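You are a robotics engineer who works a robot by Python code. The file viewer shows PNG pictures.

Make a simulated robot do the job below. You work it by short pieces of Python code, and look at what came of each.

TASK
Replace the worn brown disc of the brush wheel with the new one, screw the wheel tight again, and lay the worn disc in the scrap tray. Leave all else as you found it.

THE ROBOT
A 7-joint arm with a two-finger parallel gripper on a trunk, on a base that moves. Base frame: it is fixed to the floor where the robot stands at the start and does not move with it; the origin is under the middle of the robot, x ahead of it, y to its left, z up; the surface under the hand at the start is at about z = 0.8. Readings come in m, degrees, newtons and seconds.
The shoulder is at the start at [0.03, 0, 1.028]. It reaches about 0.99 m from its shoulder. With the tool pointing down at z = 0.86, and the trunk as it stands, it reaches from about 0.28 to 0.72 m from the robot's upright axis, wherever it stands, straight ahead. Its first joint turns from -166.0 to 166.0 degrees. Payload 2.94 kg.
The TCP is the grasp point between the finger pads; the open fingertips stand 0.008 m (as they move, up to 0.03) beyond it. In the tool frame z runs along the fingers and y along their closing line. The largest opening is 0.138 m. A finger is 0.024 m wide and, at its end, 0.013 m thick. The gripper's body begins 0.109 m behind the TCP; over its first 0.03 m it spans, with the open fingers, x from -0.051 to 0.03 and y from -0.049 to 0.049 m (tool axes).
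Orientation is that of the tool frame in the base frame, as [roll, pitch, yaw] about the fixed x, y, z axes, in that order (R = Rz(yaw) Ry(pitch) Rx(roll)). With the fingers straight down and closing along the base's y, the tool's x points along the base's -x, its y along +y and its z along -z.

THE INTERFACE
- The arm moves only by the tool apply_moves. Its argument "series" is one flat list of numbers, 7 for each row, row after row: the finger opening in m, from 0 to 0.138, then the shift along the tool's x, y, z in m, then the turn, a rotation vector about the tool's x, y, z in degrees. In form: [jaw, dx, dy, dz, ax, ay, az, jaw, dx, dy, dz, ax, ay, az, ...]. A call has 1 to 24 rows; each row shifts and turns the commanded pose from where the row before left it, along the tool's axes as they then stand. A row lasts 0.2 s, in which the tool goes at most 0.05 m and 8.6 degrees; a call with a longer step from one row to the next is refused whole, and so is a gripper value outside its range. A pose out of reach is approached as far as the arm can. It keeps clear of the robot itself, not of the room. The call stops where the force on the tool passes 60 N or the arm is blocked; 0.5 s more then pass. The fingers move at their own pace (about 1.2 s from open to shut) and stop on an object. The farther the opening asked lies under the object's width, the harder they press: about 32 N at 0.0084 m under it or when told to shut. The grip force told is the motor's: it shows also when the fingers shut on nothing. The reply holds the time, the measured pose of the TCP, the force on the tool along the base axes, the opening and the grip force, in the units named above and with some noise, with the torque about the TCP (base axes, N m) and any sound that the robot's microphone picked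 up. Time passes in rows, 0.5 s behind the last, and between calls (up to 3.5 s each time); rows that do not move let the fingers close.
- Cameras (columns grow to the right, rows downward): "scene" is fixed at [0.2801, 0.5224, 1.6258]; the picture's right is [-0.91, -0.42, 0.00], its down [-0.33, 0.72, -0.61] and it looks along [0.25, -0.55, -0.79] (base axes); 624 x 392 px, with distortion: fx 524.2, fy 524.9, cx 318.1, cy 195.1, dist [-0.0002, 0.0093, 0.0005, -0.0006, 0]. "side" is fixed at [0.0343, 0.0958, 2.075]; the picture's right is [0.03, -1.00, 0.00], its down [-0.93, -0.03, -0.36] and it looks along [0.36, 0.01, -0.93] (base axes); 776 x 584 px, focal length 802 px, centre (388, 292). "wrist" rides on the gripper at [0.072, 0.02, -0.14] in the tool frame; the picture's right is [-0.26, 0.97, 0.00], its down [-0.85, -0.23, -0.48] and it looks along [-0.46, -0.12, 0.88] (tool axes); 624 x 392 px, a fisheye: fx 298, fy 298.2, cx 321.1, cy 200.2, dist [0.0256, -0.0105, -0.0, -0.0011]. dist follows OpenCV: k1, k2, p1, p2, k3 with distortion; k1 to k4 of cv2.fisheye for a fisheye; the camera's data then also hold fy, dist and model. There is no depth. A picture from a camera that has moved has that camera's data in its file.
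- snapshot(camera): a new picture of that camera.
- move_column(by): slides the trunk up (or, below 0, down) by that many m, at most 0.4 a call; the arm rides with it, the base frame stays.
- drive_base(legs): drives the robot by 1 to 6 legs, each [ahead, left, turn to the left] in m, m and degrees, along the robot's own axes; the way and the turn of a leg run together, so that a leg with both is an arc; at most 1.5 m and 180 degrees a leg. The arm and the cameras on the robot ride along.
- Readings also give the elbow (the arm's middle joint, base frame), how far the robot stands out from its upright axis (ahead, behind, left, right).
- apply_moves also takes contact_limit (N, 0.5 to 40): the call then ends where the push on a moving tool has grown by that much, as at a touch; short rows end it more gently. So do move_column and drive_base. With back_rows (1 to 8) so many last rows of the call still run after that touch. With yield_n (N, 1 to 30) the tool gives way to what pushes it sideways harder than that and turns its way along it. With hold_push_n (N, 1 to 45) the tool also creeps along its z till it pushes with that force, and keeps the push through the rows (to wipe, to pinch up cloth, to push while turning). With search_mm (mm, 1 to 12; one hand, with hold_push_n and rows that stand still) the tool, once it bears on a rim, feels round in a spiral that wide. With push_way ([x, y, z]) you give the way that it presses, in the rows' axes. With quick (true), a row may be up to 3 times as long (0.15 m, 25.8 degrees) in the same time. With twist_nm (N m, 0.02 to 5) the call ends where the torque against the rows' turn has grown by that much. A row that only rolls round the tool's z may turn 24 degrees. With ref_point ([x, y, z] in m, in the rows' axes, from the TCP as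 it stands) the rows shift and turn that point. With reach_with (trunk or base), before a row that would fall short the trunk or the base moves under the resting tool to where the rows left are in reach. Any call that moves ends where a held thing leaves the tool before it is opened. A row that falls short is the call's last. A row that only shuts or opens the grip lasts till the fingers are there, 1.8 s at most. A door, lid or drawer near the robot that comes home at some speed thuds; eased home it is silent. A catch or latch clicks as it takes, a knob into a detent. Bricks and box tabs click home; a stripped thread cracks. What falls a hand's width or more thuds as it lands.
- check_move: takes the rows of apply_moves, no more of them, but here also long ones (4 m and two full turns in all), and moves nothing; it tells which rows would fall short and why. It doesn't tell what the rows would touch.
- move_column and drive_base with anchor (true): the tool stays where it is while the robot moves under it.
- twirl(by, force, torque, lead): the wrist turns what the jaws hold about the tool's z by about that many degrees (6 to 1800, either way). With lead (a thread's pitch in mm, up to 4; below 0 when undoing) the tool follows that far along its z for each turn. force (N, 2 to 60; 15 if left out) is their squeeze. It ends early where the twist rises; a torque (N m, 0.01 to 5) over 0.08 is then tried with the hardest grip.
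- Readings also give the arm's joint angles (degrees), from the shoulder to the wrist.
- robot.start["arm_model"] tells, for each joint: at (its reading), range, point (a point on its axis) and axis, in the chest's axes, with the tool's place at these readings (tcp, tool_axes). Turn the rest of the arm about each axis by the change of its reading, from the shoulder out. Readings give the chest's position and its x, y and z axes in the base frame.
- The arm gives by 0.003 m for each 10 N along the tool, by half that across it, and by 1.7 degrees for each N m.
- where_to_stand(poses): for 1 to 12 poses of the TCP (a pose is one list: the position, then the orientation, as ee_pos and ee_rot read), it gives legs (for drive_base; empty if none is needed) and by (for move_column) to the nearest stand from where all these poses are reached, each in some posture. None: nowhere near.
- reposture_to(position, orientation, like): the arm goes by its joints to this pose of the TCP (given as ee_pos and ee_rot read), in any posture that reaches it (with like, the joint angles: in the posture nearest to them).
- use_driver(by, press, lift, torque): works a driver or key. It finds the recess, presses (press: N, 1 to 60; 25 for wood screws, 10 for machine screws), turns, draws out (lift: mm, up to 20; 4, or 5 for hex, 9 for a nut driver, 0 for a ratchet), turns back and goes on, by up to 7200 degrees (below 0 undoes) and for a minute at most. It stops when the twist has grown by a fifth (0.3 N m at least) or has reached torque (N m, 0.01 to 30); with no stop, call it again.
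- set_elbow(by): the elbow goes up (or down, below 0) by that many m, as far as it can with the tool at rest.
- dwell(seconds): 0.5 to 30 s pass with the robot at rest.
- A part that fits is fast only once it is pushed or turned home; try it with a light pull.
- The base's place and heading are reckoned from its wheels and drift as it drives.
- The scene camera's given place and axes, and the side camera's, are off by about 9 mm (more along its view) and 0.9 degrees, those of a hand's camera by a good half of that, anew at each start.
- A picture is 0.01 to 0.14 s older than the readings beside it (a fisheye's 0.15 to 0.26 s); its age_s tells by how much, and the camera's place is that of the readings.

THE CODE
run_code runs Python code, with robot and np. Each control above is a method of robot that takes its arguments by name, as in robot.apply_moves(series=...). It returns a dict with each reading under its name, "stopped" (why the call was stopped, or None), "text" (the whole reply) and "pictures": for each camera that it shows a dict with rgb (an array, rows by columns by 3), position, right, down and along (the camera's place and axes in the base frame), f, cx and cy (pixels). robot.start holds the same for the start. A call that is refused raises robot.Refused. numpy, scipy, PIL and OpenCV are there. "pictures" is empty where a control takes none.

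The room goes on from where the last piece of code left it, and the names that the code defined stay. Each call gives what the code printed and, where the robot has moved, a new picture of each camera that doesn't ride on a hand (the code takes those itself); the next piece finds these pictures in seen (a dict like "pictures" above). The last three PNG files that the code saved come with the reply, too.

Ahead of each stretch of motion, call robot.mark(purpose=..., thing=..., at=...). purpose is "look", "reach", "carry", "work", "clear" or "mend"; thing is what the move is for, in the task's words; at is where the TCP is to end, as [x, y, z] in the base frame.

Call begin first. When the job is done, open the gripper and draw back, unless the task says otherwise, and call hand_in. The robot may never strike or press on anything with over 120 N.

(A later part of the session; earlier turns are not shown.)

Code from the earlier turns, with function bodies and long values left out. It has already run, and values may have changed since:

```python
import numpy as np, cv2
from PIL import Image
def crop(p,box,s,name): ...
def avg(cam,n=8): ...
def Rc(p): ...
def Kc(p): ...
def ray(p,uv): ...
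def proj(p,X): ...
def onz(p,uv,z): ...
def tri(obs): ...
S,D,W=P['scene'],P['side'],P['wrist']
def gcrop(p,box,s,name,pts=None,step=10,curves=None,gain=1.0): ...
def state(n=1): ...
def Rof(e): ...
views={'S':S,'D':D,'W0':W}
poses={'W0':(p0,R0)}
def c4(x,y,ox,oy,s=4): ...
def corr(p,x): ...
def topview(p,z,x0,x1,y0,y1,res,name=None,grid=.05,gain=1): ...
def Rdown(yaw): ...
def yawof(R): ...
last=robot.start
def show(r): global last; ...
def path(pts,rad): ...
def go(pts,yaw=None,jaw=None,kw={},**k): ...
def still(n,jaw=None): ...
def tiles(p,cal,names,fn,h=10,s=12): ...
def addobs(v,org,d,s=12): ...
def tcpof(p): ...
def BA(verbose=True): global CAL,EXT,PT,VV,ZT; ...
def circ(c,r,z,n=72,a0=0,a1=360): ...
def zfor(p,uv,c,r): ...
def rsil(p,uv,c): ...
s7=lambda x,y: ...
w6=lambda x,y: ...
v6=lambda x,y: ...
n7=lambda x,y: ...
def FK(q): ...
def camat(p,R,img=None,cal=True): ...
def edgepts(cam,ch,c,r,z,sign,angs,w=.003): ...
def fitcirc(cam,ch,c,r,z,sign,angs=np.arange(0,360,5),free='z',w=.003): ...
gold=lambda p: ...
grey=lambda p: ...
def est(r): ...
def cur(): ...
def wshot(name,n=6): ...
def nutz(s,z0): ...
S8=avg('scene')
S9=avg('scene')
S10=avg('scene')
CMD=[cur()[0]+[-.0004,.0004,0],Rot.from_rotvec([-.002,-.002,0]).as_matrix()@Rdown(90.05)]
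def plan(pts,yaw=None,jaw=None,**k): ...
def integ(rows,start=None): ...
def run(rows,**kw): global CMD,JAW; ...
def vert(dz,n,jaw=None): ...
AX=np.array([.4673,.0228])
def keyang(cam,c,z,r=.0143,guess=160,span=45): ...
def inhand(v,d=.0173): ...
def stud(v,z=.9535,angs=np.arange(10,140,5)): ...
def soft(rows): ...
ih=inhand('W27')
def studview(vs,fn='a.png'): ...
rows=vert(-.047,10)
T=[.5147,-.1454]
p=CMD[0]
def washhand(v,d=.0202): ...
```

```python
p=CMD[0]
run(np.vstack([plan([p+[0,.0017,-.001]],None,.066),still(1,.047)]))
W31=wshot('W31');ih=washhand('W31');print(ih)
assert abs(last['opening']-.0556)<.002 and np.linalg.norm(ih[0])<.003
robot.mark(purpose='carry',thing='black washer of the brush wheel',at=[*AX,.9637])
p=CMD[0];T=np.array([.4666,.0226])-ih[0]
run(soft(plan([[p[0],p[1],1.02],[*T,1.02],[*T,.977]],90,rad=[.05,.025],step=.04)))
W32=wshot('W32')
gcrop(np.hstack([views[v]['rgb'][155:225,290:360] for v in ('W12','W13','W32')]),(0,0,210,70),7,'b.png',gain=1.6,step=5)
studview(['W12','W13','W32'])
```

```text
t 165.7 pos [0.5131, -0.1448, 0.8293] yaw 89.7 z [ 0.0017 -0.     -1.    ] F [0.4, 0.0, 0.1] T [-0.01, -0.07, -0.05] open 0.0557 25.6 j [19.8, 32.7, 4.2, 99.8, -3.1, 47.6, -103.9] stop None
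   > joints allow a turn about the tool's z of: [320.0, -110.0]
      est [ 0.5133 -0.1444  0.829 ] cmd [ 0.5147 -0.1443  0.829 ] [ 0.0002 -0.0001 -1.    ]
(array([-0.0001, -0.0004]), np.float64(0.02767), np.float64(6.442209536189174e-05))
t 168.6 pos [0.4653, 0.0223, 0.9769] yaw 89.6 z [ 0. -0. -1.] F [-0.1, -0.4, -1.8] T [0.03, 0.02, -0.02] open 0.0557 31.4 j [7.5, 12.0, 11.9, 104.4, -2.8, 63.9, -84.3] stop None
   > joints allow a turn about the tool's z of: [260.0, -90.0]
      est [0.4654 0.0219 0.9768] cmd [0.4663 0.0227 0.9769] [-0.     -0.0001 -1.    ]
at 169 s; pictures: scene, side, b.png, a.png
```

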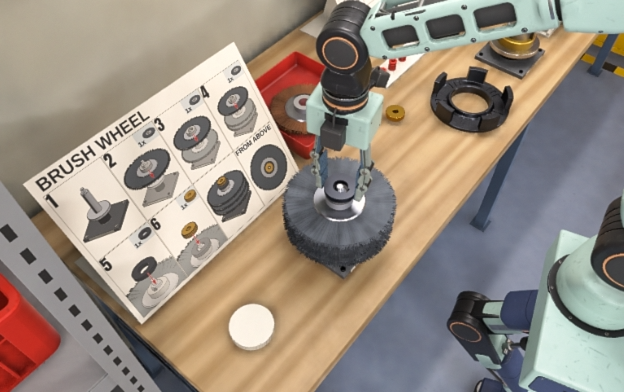

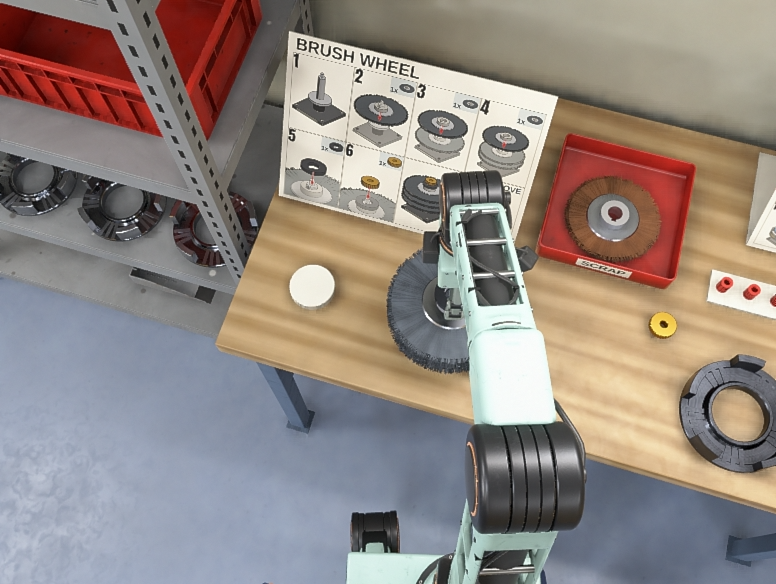

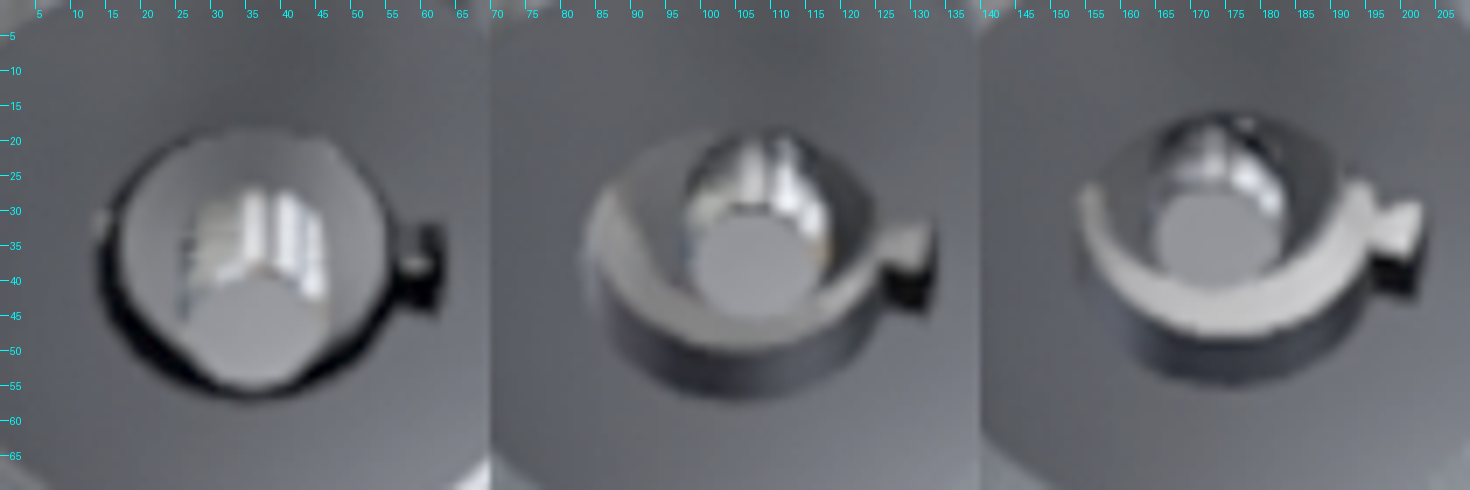

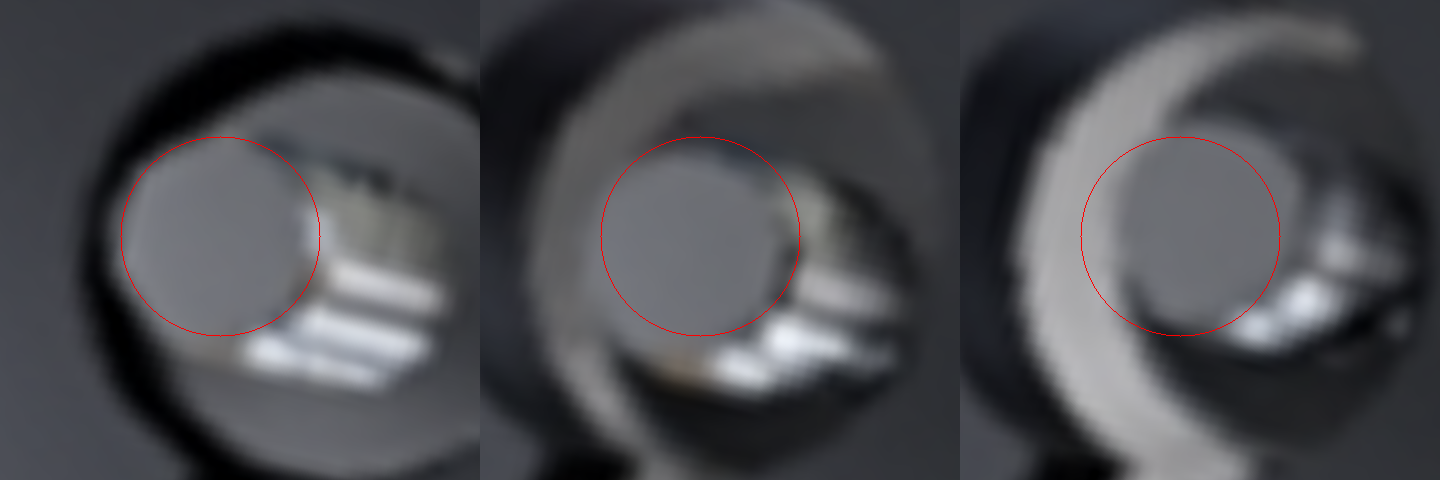

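```python
rows=vert(-.02,6);rows[0,1:4]+=CMD[1].T@[.0008,-.0003,0]
r=run(rows,contact_limit=8)
W33=wshot('W33');S33=avg('scene')
gcrop(np.hstack([views[v]['rgb'][115:265,255:395] for v in ('W12','W33')]),(0,0,280,150),5,'a.png',gain=1.4,step=0)
gcrop(np.hstack([s['rgb'][165:225,310:370] for s in (S10,S33)]),(0,0,120,60),11,'b.png',gain=1.5,step=5)
```

```text
t 170.4 pos [0.4669, 0.0223, 0.9662] yaw 89.6 z [ 0.0017 -0.0018 -1.    ] F [-0.6, -0.2, -0.9] T [-0.04, 0.01, 0.01] open 0.0557 31.4 j [7.4, 12.9, 11.9, 105.2, -3.0, 62.1, -84.1] stop stopped in row 6: the force on the tool changed by as much as was asked; the commanded pose now lies on the row's line, as far along as the tool got
   > joints allow a turn about the tool's z of: [260.0, -90.0]
   > stopped in row 6: the force on the tool changed by as much as was asked; the commanded pose now lies on the row's line, as far along as the tool got
      est [0.4673 0.0224 0.9657] cmd [0.4671 0.0224 0.9657] [-0.     -0.0001 -1.    ]
at 170 s; pictures: scene, side, a.png, b.png
```

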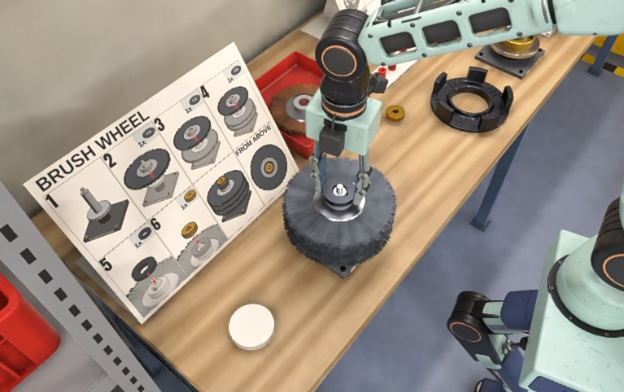

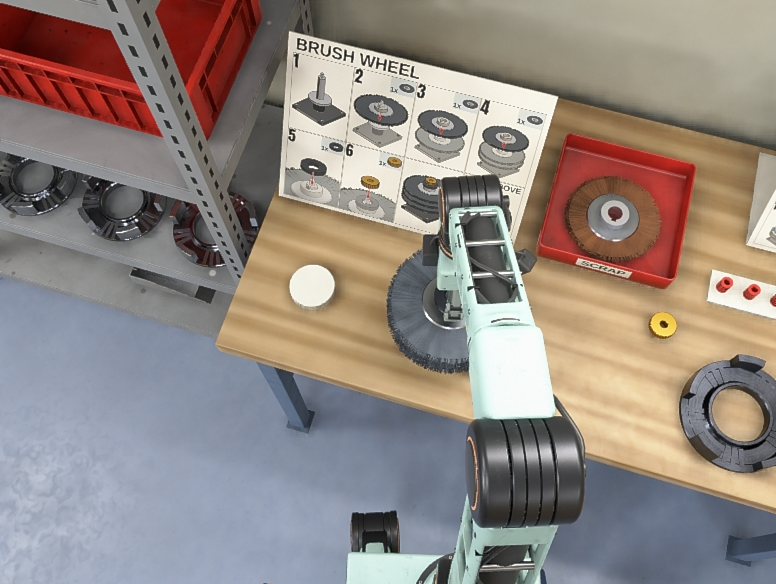

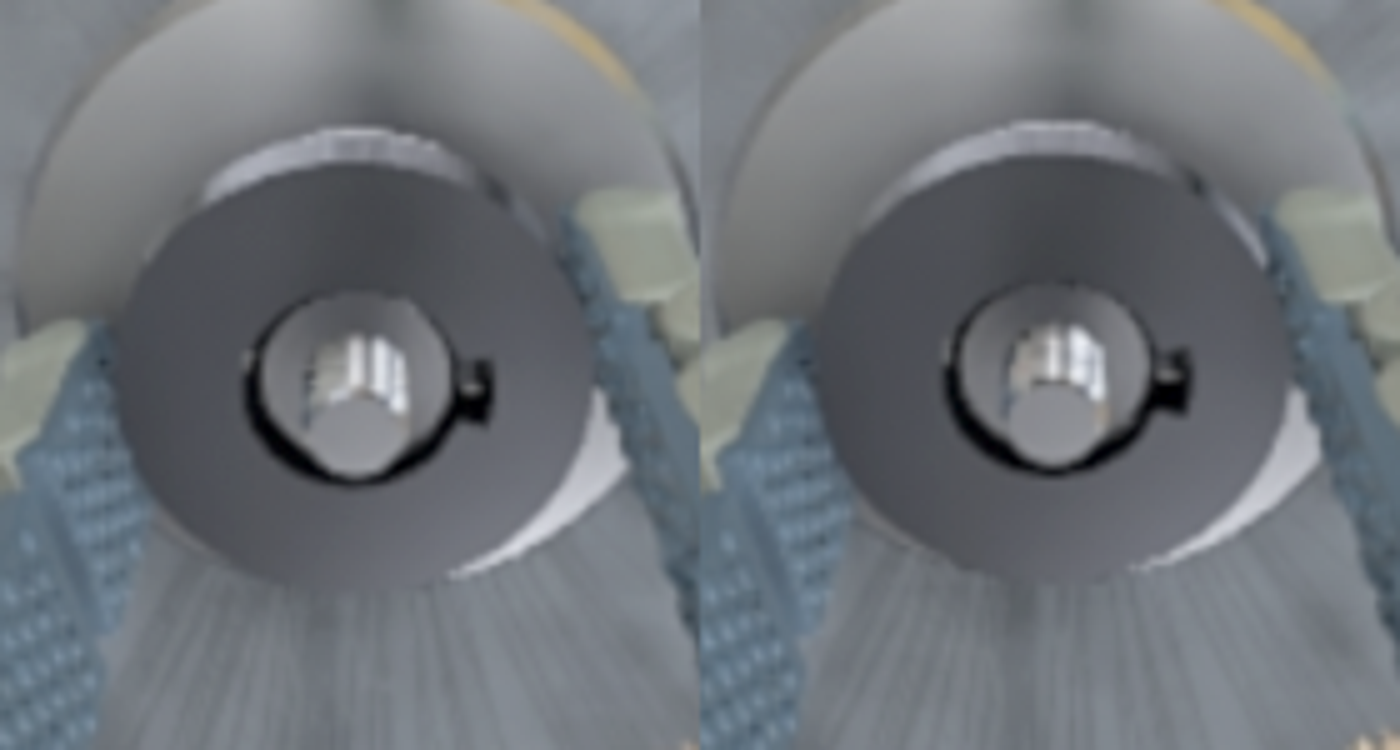

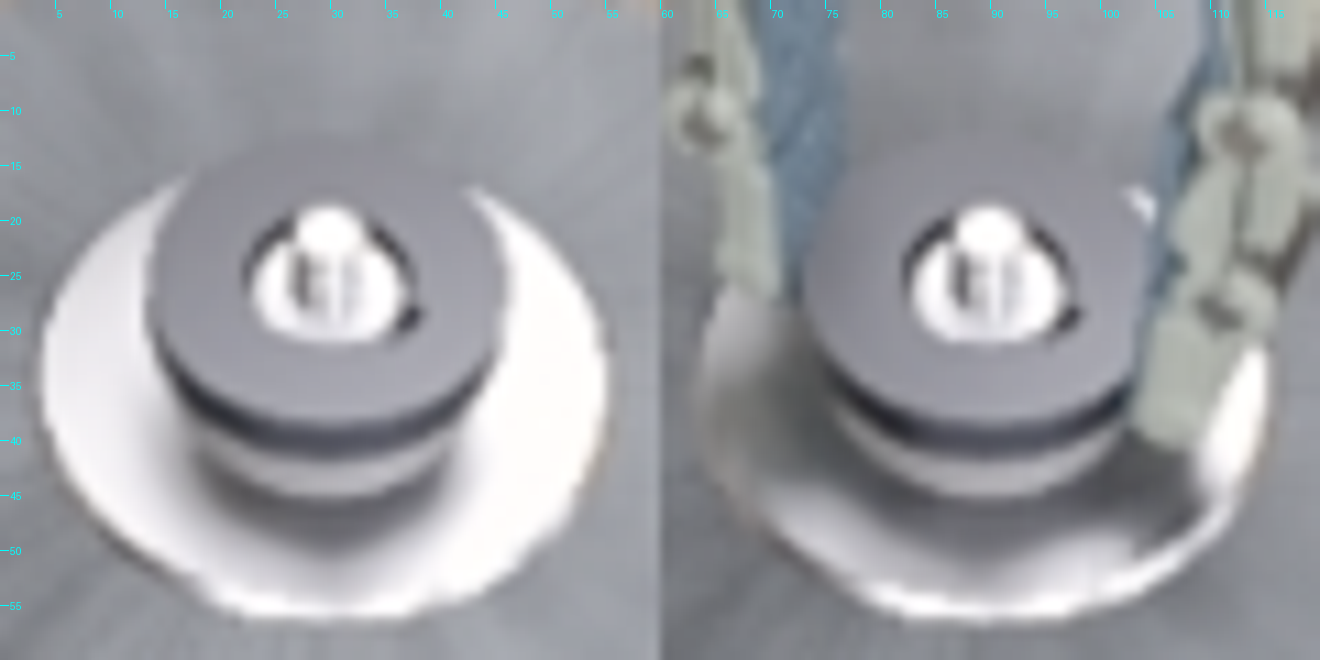

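```python
robot.mark(purpose='clear',thing='black washer of the brush wheel',at=[*AX,.9657])
run(still(1,.068))
T=[.4751,-.3309]
robot.mark(purpose='reach',thing='knurled nut of the brush wheel',at=[*T,.8312])
p=CMD[0]
run(soft(plan([[p[0],p[1],1.02],[*T,.99],[*T,.8312]],90,.068,rad=[.025,.1],step=.045)))
W34=wshot('W34')
def nuthand(v,d=.016):
    cam=camat(np.zeros(3),Rdown(90),views[v]);a=cam['rgb'].astype(float);ch=a[...,2]/(a[...,0]+1)
    o=fitcirc(cam,ch,[0,0],.0215,-d,1,75+np.arange(-75,75,3),free='n',w=.004)
    return o[0],round(o[1],5),o[3]
for v in ['W9','Wn','Wn2','W34']: print(v,nuthand(v))
gcrop(np.hstack([views[v]['rgb'][115:265,245:405] for v in ('Wn2','W34')]),(0,0,320,150),4.5,'a.png',gain=1.2,step=0)
```

```text
t 170.9 pos [0.4668, 0.0223, 0.9661] yaw 89.6 z [ 0.0017 -0.0018 -1.    ] F [-0.6, -0.7, 0.5] T [-0.01, 0.0, -0.02] open 0.0683 0.0 j [7.4, 12.9, 11.9, 105.3, -3.0, 62.1, -84.1] stop None
   > mean force: [0.09, -0.05, 0.23]
   > joints allow a turn about the tool's z of: [260.0, -90.0]
      est [0.4668 0.0223 0.9653] cmd [0.4671 0.0224 0.9657] [-0.     -0.0001 -1.    ]
t 174.6 pos [0.4762, -0.3312, 0.8314] yaw 89.6 z [ 0.0017 -0.     -1.    ] F [0.4, 0.2, -0.1] T [0.0, 0.0, 0.01] open 0.0683 0.1 j [36.7, 39.2, 0.1, 87.6, -0.1, 53.2, -126.3] stop None
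   > joints allow a turn about the tool's z of: [340.0, -80.0]
      est [ 0.4755 -0.3312  0.8306] cmd [ 0.4752 -0.331   0.831 ] [ 0.0002 -0.     -1.    ]
W9 (array([0.0004, 0.0004]), 0.0215, np.float64(7.321470651531527e-05))
Wn (array([ 0.0002, -0.0005]), 0.0215, np.float64(0.00013736300091347735))
Wn2 (array([ 0.    , -0.0006]), 0.0215, np.float64(0.00012557326261637344))
W34 (array([-0.0008, -0.0008]), 0.0215, np.float64(0.000149723853913682))
at 175 s; pictures: scene, side, a.png
```

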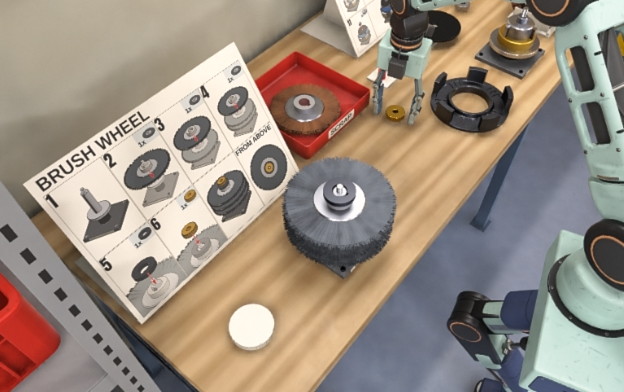

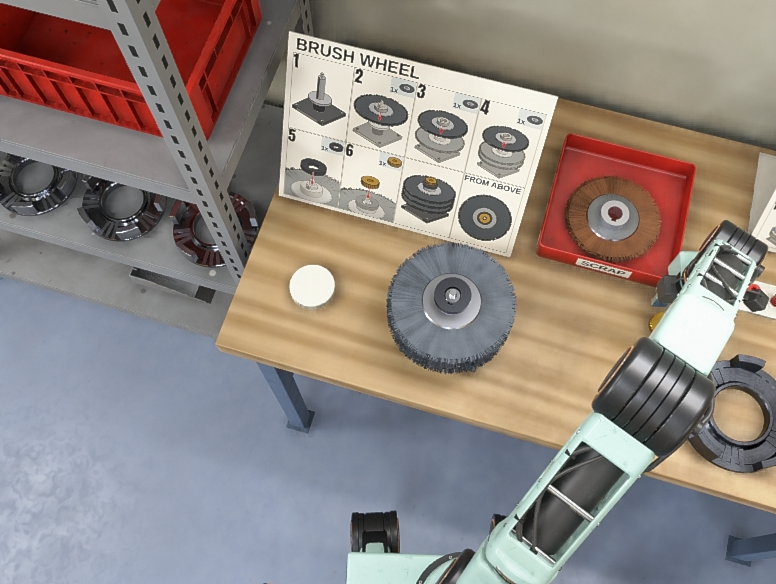

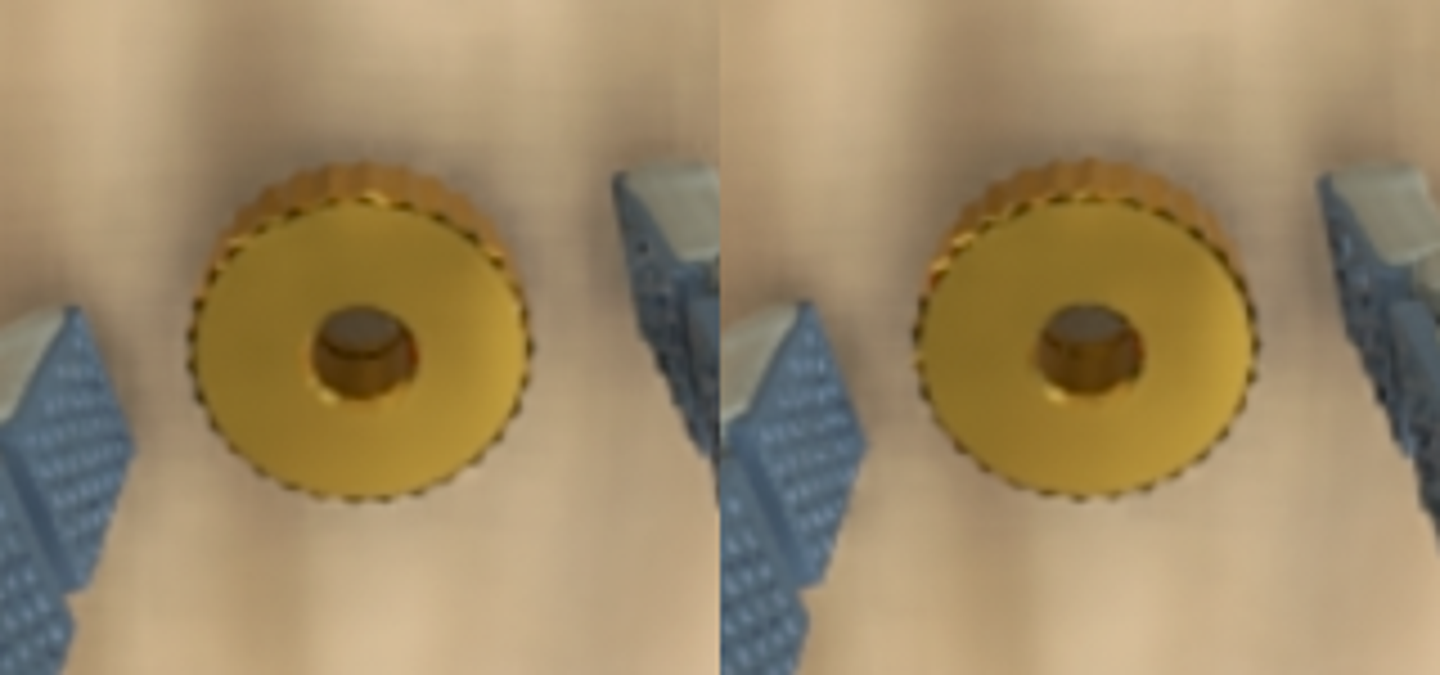

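```python
run(still(1,.034))
W35=wshot('W35');ih=nuthand('W35');print(ih)
assert abs(last['opening']-.0436)<.002
AX=np.array([.4671,.0230])
robot.mark(purpose='carry',thing='knurled nut of the brush wheel',at=[*AX,.9855])
p=CMD[0]
run(soft(plan([[p[0],p[1],1.02],[*AX,1.025],[*AX,.993]],160,rad=[.1,.02],step=.045,rotspan=(.1,.93))))
W36=wshot('W36');S36=avg('scene')
def washrel(v):
    cam=corr(views[v],CAL['W']);p,R=poses[v];y=yawof(R)
    h=fitcirc(cam,grey(cam),AX,.028,.9435,1,y-15+180+np.arange(-45,45,2),free='n',w=.002)
    g=fitcirc(cam,grey(cam),AX,.045,.915,0,y-15+180+np.arange(-85,70,2),free='n',w=.003)
    return h[0]-p[:2],g[0]-p[:2],p
for v in ['W8','W9','W36']: print(v,washrel(v),nuthand(v))
gcrop(np.hstack([views[v]['rgb'][95:245,250:400] for v in ('W8','W9','W36')]),(0,0,450,150),3.4,'a.png',gain=1.2,step=10)
gcrop(np.hstack([s['rgb'][150:215,310:370] for s in (S8,S9,S36)]),(0,0,180,65),8,'b.png',gain=1.5,step=5)
```

```text
t 175.3 pos [0.4761, -0.3312, 0.8312] yaw 90.1 z [ 0.  0. -1.] F [-0.5, -0.1, 0.6] T [0.02, -0.01, 0.0] open 0.0438 26.8 j [36.7, 39.2, 0.2, 87.6, -0.2, 53.1, -126.6] stop None
   > mean force: [-0.46, -0.31, -0.07]
   > joints allow a turn about the tool's z of: [340.0, -80.0]
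      est [ 0.4759 -0.331   0.8305] cmd [ 0.4752 -0.331   0.831 ] [ 0.0002 -0.     -1.    ]
(array([ 0.0003, -0.0005]), 0.0215, np.float64(0.0001345502453770197))
t 178.9 pos [0.4681, 0.0229, 0.9921] yaw 159.9 z [-0.0028 -0.0027 -1.    ] F [0.7, 0.0, -1.0] T [0.02, -0.01, -0.01] open 0.0438 27.4 j [18.0, 12.4, 24.3, 102.2, -5.6, 66.7, -151.9] stop None
   > joints allow a turn about the tool's z of: [330.0, -20.0]
      est [0.4681 0.0229 0.992 ] cmd [0.4675 0.023  0.9927] [-0.0005 -0.0004 -1.    ]
W8 (array([0.0001, 0.    ]), array([-0.001 ,  0.0009]), array([0.4668, 0.0231, 0.9849])) (array([0.0004, 0.0004]), 0.0215, np.float64(0.00010002253502590375))
W9 (array([-0.001 , -0.0004]), array([-0.0022,  0.0001]), array([0.4679, 0.0234, 0.9972])) (array([0.0004, 0.0004]), 0.0215, np.float64(7.321470651531527e-05))
W36 (array([-0.0001,  0.    ]), array([-0.0018,  0.0008]), array([0.4681, 0.0229, 0.992 ])) (array([0.0005, 0.0003]), 0.0215, np.float64(6.824782269620154e-05))
at 179 s; pictures: scene, side, a.png, b.png
```

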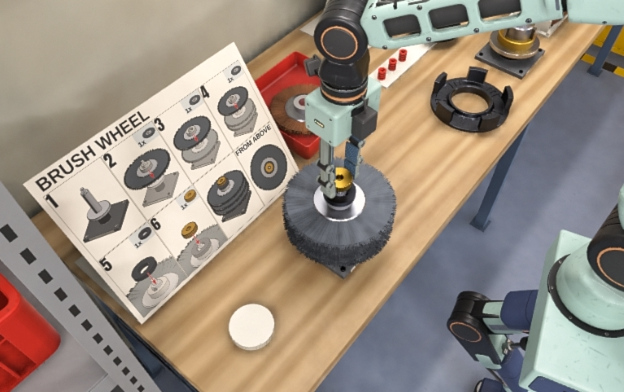

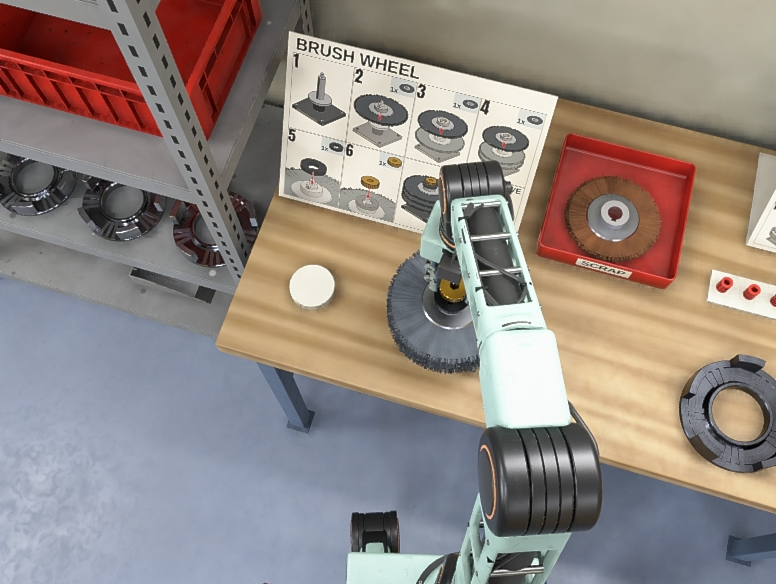

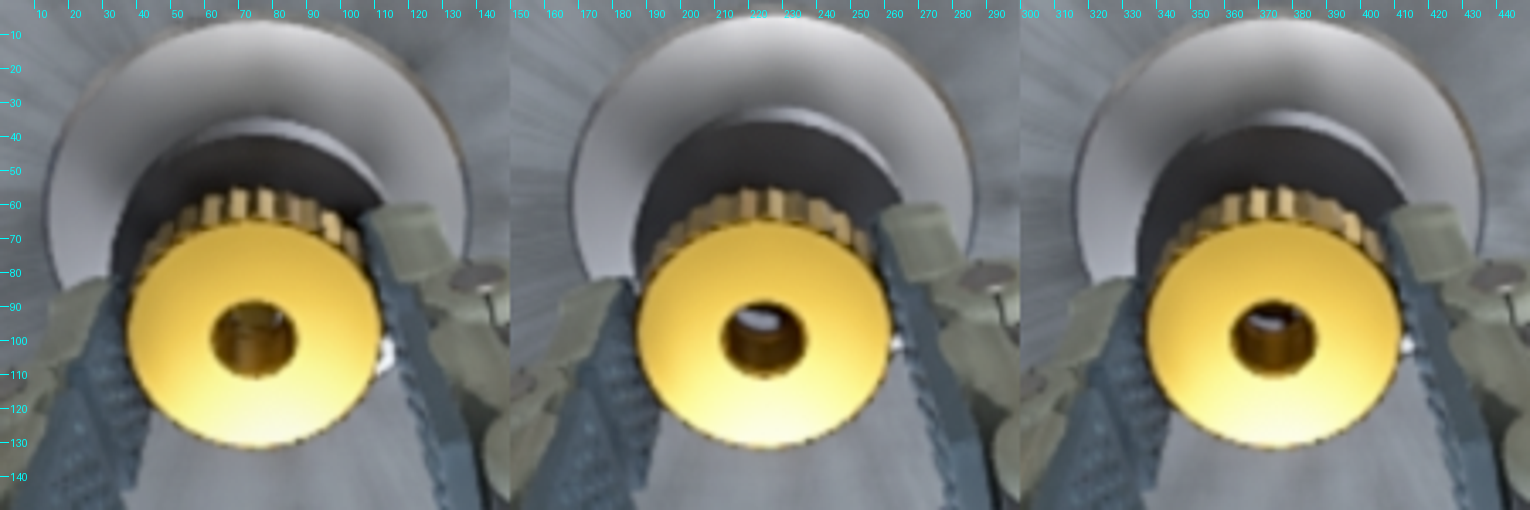

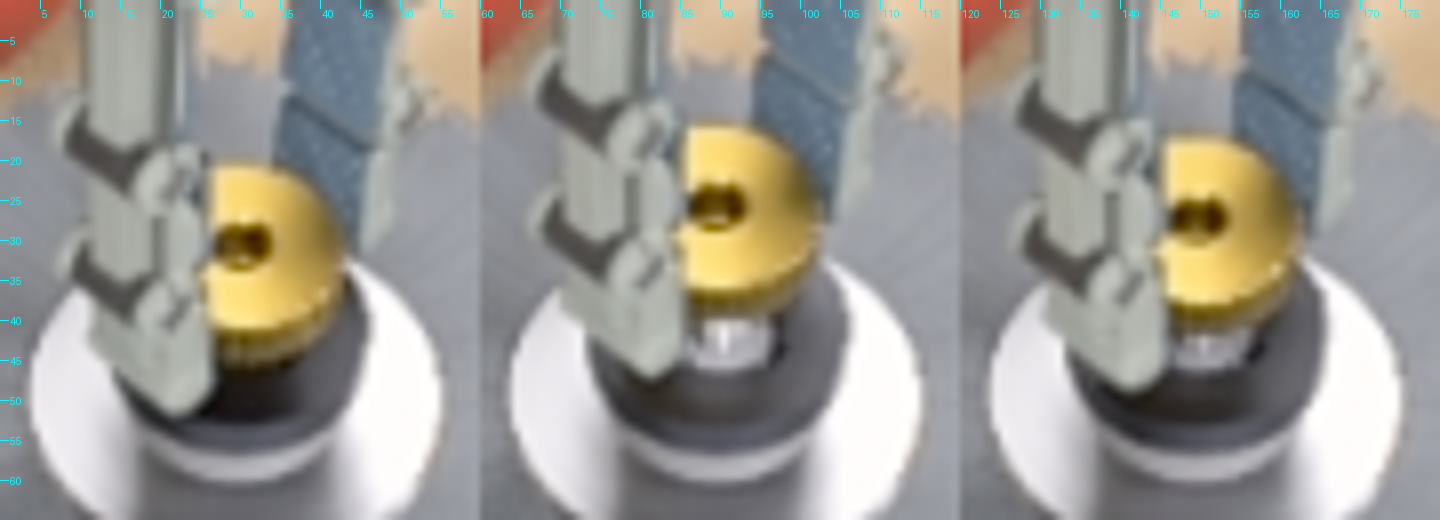

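```python
rows=vert(-.014,7);rows[0,1:4]+=CMD[1].T@[-.0005,0,0]
r=run(rows,contact_limit=5)
W37=wshot('W37');S37=avg('scene');print(washrel('W37'),nuthand('W37'))
gcrop(np.hstack([views[v]['rgb'][95:245,250:400] for v in ('W8','W37')]),(0,0,300,150),5,'a.png',gain=1.2,step=10)
gcrop(np.hstack([s['rgb'][150:215,310:370] for s in (S,S8,S37)]),(0,0,180,65),8,'b.png',gain=1.5,step=5)
```

```text
t 180.8 pos [0.4659, 0.0229, 0.9846] yaw 159.9 z [-0.0045 -0.0021 -1.    ] F [-0.4, 1.0, -0.3] T [-0.02, 0.04, 0.0] open 0.0438 27.1 j [17.9, 12.6, 24.2, 103.3, -5.8, 65.5, -151.7] stop stopped in row 7: the force on the tool changed by as much as was asked; the commanded pose now lies on the row's line, as far along as the tool got
   > joints allow a turn about the tool's z of: [330.0, -20.0]
   > stopped in row 7: the force on the tool changed by as much as was asked; the commanded pose now lies on the row's line, as far along as the tool got
      est [0.4662 0.0228 0.9843] cmd [0.467  0.023  0.9843] [-0.0005 -0.0004 -1.    ]
(array([0.0008, 0.0002]), array([-0.0008,  0.0008]), array([0.4662, 0.0228, 0.9843])) (array([0.0005, 0.0004]), 0.0215, np.float64(6.765720372073174e-05))
at 181 s; pictures: scene, side, a.png, b.png
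```

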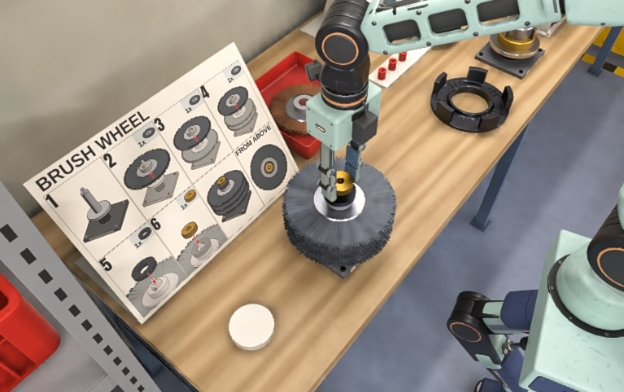

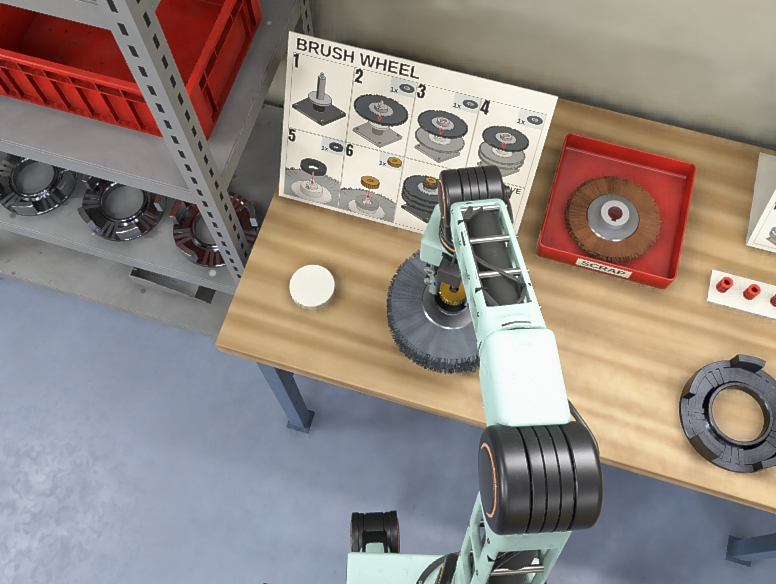

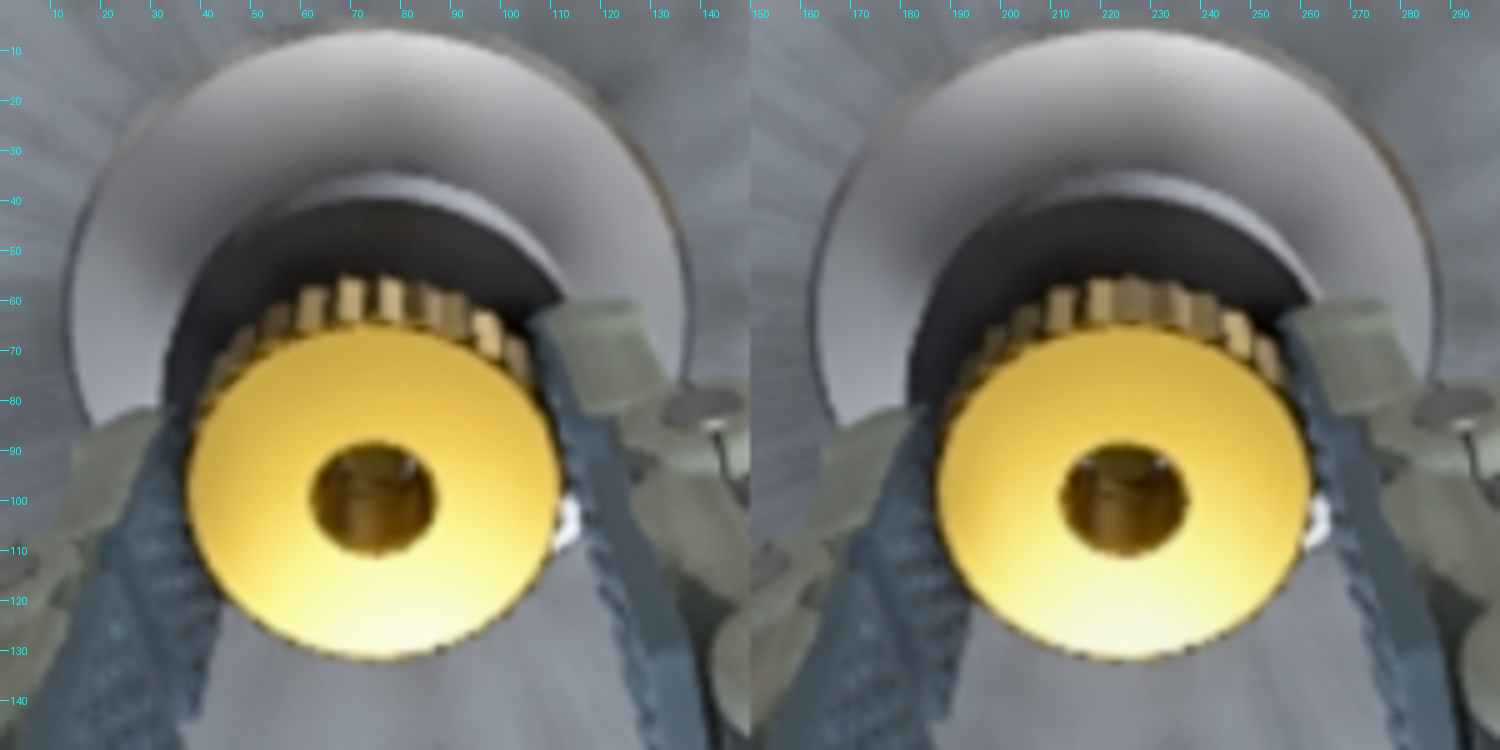

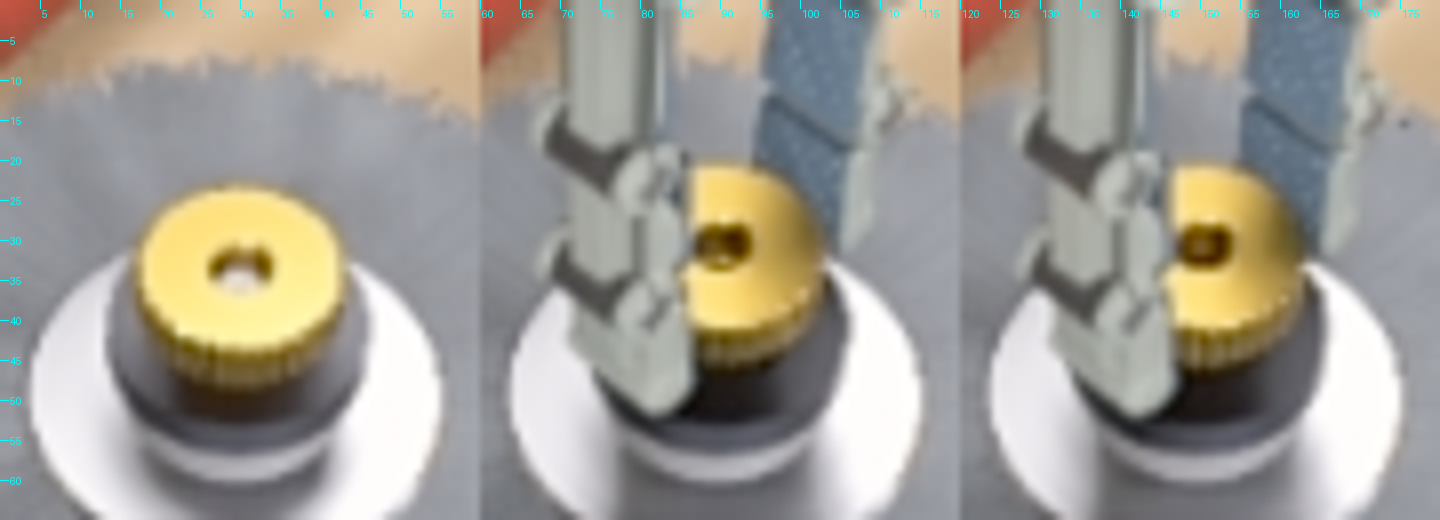

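```python
robot.mark(purpose='work',thing='knurled nut of the brush wheel',at=[*AX,.977])
def stroke(deg=310,pre=0.,tw=.4,jaw=.034,n=13,lead=.0015):
    rows=np.array([[jaw,0,0,lead*deg/360/n,0,0,deg/n]]*n);rows[:3,3]+=pre/3
    return run(rows,twist_nm=tw)
r=stroke(pre=.0009)
W38=wshot('W38');S38=avg('scene')
gcrop(np.hstack([views[v]['rgb'][95:245,250:400] for v in ('W37','W38')]),(0,0,300,150),5,'a.png',gain=1.2,step=10)
gcrop(np.hstack([s['rgb'][150:215,310:370] for s in (S,S37,S38)]),(0,0,180,65),8,'b.png',gain=1.5,step=5)
```

```text
t 183.9 pos [0.4666, 0.0206, 0.9839] yaw -150.0 z [ 0.0011 -0.0054 -1.    ] F [1.4, -2.9, 1.1] T [0.03, -0.02, 0.05] open 0.0438 27.1 j [-13.1, 11.8, -11.5, 103.6, 2.3, 64.9, 150.9] stop None
   > joints allow a turn about the tool's z of: [20.0, -330.0]
      est [0.4664 0.0215 0.9832] cmd [0.467  0.023  0.9821] [-0.0005 -0.0004 -1.    ]
at 184 s; pictures: scene, side, a.png, b.png
```

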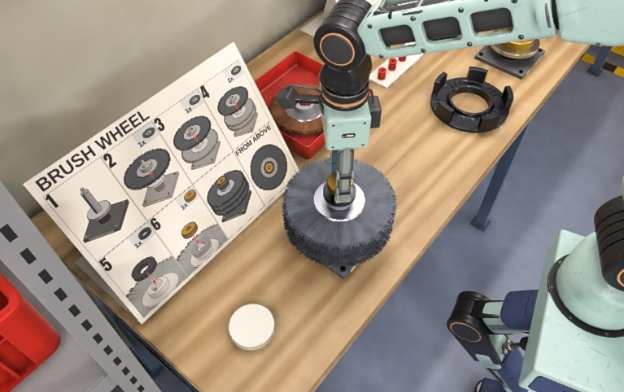

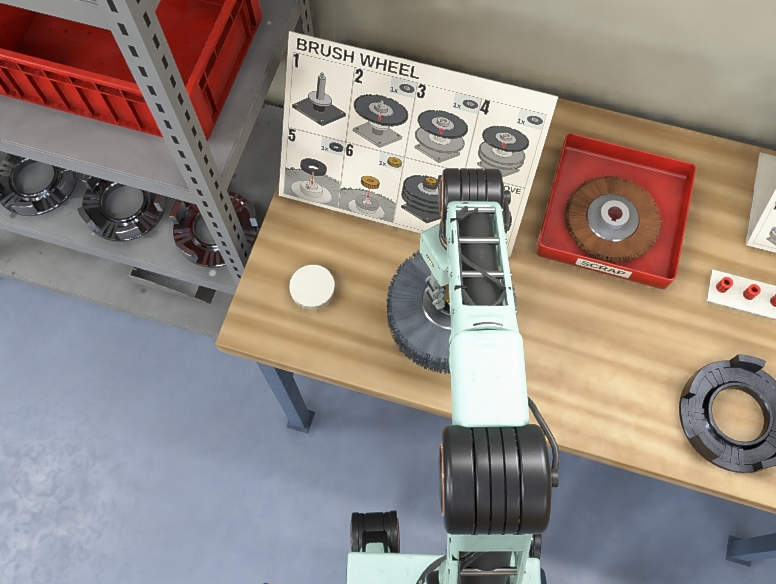

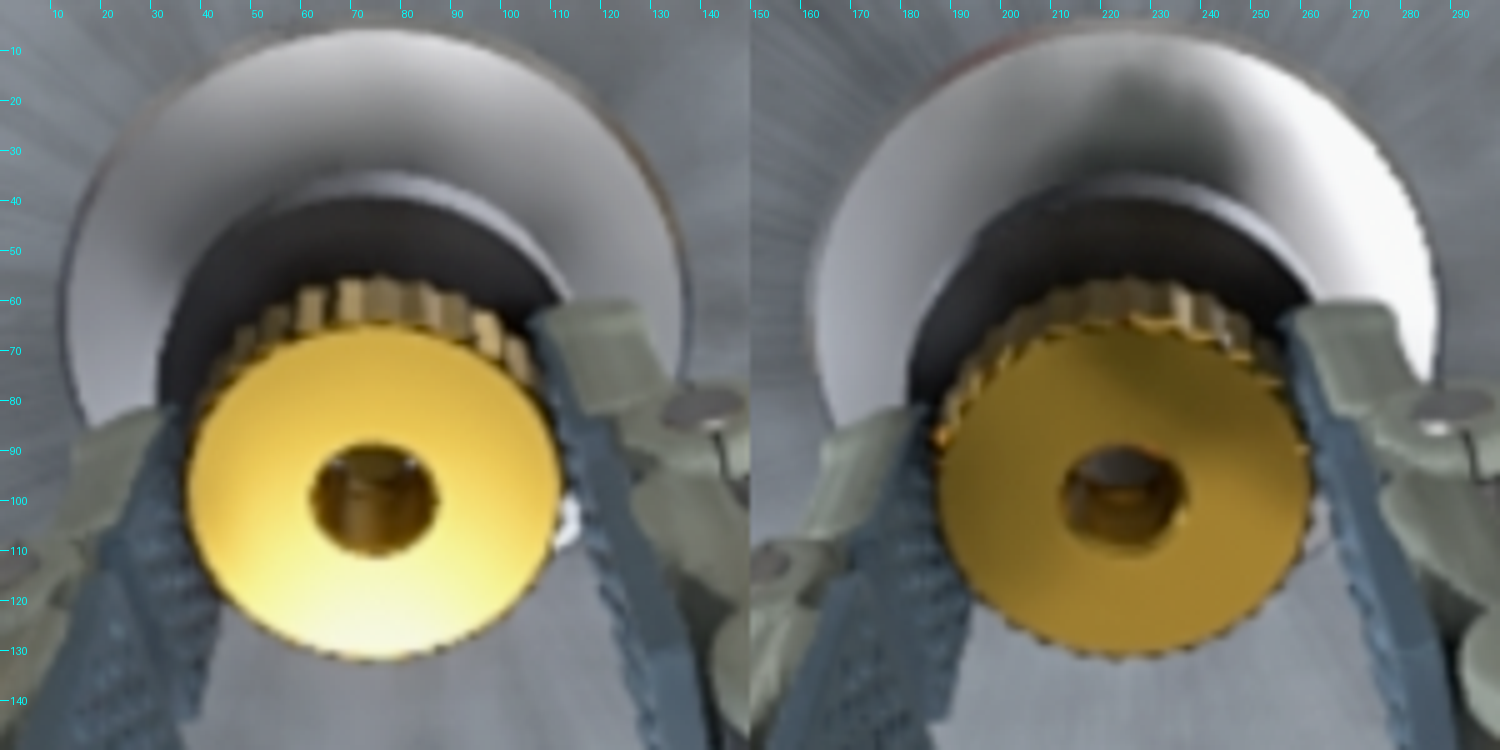

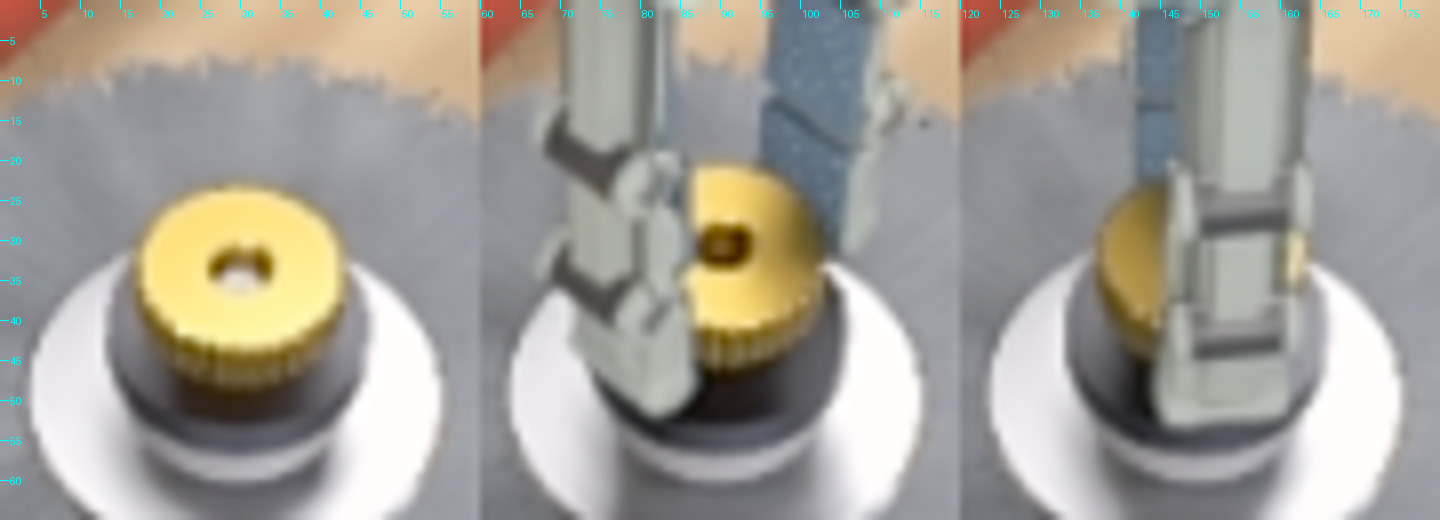

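```python
def rewind(deg=310,n=13,shift=(0,0,0),jaw=.034):
    rows=np.array([[.054,0,0,0,0,0,-deg/n]]*n);rows[0,1:4]+=CMD[1].T@np.array(shift)
    return run(np.vstack([still(1,.054),rows,still(1,jaw)]))
TOT=310
for i in range(6):
    r=rewind(shift=(0,-.0004,0) if i==0 else (0,0,0))
    if r['stopped'] or abs(r['opening']-.0437)>.002: break
    r=stroke()
    TOT+=160-yawof(cur()[1])
    if r['stopped'] or np.linalg.norm(r['ft_force'])>12: break
print(TOT)
W39=wshot('W39');S39=avg('scene')
gcrop(np.hstack([views[v]['rgb'][95:245,250:400] for v in ('W2','W39')]),(0,0,300,150),5,'a.png',gain=1.2,step=10)
gcrop(np.hstack([s['rgb'][150:215,310:370] for s in (S,S37,S39)]),(0,0,180,65),8,'b.png',gain=1.5,step=5)
```

```text
t 188.0 pos [0.4668, 0.023, 0.9822] yaw 160.3 z [-0.0034 -0.0043 -1.    ] F [-1.3, 0.4, 1.1] T [0.0, 0.0, 0.05] open 0.0438 29.6 j [16.3, 12.7, 22.4, 103.6, -5.5, 64.9, -152.4] stop None
   > joints allow a turn about the tool's z of: [330.0, -20.0]
      est [0.4669 0.023  0.9812] cmd [0.467  0.0226 0.9821] [-0.0005 -0.0004 -1.    ]
t 191.0 pos [0.4669, 0.0235, 0.9804] yaw -150.1 z [-0.0013 -0.0048 -1.    ] F [0.3, -2.9, 0.0] T [0.01, -0.04, 0.05] open 0.0438 29.1 j [-14.4, 12.1, -13.0, 103.9, 2.7, 64.4, 150.6] stop None
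   > joints allow a turn about the tool's z of: [20.0, -330.0]
      est [0.4667 0.0226 0.9796] cmd [0.467  0.0226 0.9808] [-0.0005 -0.0004 -1.    ]
t 195.2 pos [0.467, 0.0237, 0.9809] yaw 160.2 z [ 0.0039  0.0005 -1.    ] F [-0.6, -0.8, -0.6] T [-0.01, 0.01, 0.05] open 0.0438 28.2 j [15.3, 12.4, 21.0, 103.9, -4.9, 64.4, -152.7] stop None
   > joints allow a turn about the tool's z of: [330.0, -20.0]
      est [0.4671 0.023  0.9805] cmd [0.467  0.0226 0.9808] [-0.0005 -0.0004 -1.    ]
t 198.2 pos [0.4676, 0.0224, 0.9791] yaw -149.9 z [ 0. -0. -1.] F [-0.2, -0.2, 0.2] T [0.03, -0.03, 0.03] open 0.0438 28.0 j [-15.3, 12.2, -14.2, 103.9, 3.4, 64.3, 149.8] stop None
   > joints allow a turn about the tool's z of: [20.0, -330.0]
      est [0.4673 0.0226 0.979 ] cmd [0.467  0.0226 0.9795] [-0.0005 -0.0004 -1.    ]
t 202.4 pos [0.4662, 0.0232, 0.9802] yaw 160.4 z [ 0.  0. -1.] F [-0.1, 2.1, -0.4] T [0.06, -0.03, 0.08] open 0.0438 28.8 j [17.9, 12.7, 24.0, 104.2, -5.7, 64.3, -152.3] stop None
   > joints allow a turn about the tool's z of: [330.0, -20.0]
      est [0.466  0.0227 0.9791] cmd [0.467  0.0226 0.9795] [-0.0005 -0.0004 -1.    ]
t 205.5 pos [0.4664, 0.022, 0.9787] yaw -150.0 z [-0.0045 -0.0026 -1.    ] F [1.0, -1.9, -0.9] T [0.03, 0.03, 0.06] open 0.0438 28.8 j [-13.6, 12.2, -12.2, 104.2, 2.7, 64.1, 150.6] stop None
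   > joints allow a turn about the tool's z of: [20.0, -330.0]
      est [0.466  0.0219 0.9775] cmd [0.467  0.0226 0.9782] [-0.0005 -0.0004 -1.    ]
t 209.6 pos [0.4667, 0.0228, 0.9785] yaw 160.4 z [-0.0016  0.0006 -1.    ] F [1.2, 0.1, -0.4] T [-0.01, -0.01, 0.06] open 0.0438 29.1 j [16.3, 12.8, 22.2, 104.1, -5.3, 64.2, -152.7] stop None
   > joints allow a turn about the tool's z of: [330.0, -20.0]
      est [0.4667 0.0227 0.9777] cmd [0.467  0.0226 0.9782] [-0.0005 -0.0004 -1.    ]
t 212.1 pos [0.4665, 0.0238, 0.978] yaw -51.5 z [ 0.0043 -0.0055 -1.    ] F [-1.0, 1.0, 0.4] T [0.18, -0.14, -0.15] open 0.0438 29.6 j [-5.4, 11.9, -2.5, 104.4, 0.2, 63.5, 54.3] stop stopped in row 11: the torque grew by the amount asked; the commanded pose is now the measured one
   > joints allow a turn about the tool's z of: [120.0, -230.0]
   > stopped in row 11: the torque grew by the amount asked; the commanded pose is now the measured one
      est [0.4668 0.0233 0.9769] cmd [0.467  0.0226 0.9769] [ 0.0005 -0.0004 -1.    ]
1451.5021915585103
at 212 s; pictures: scene, side, a.png, b.png
```

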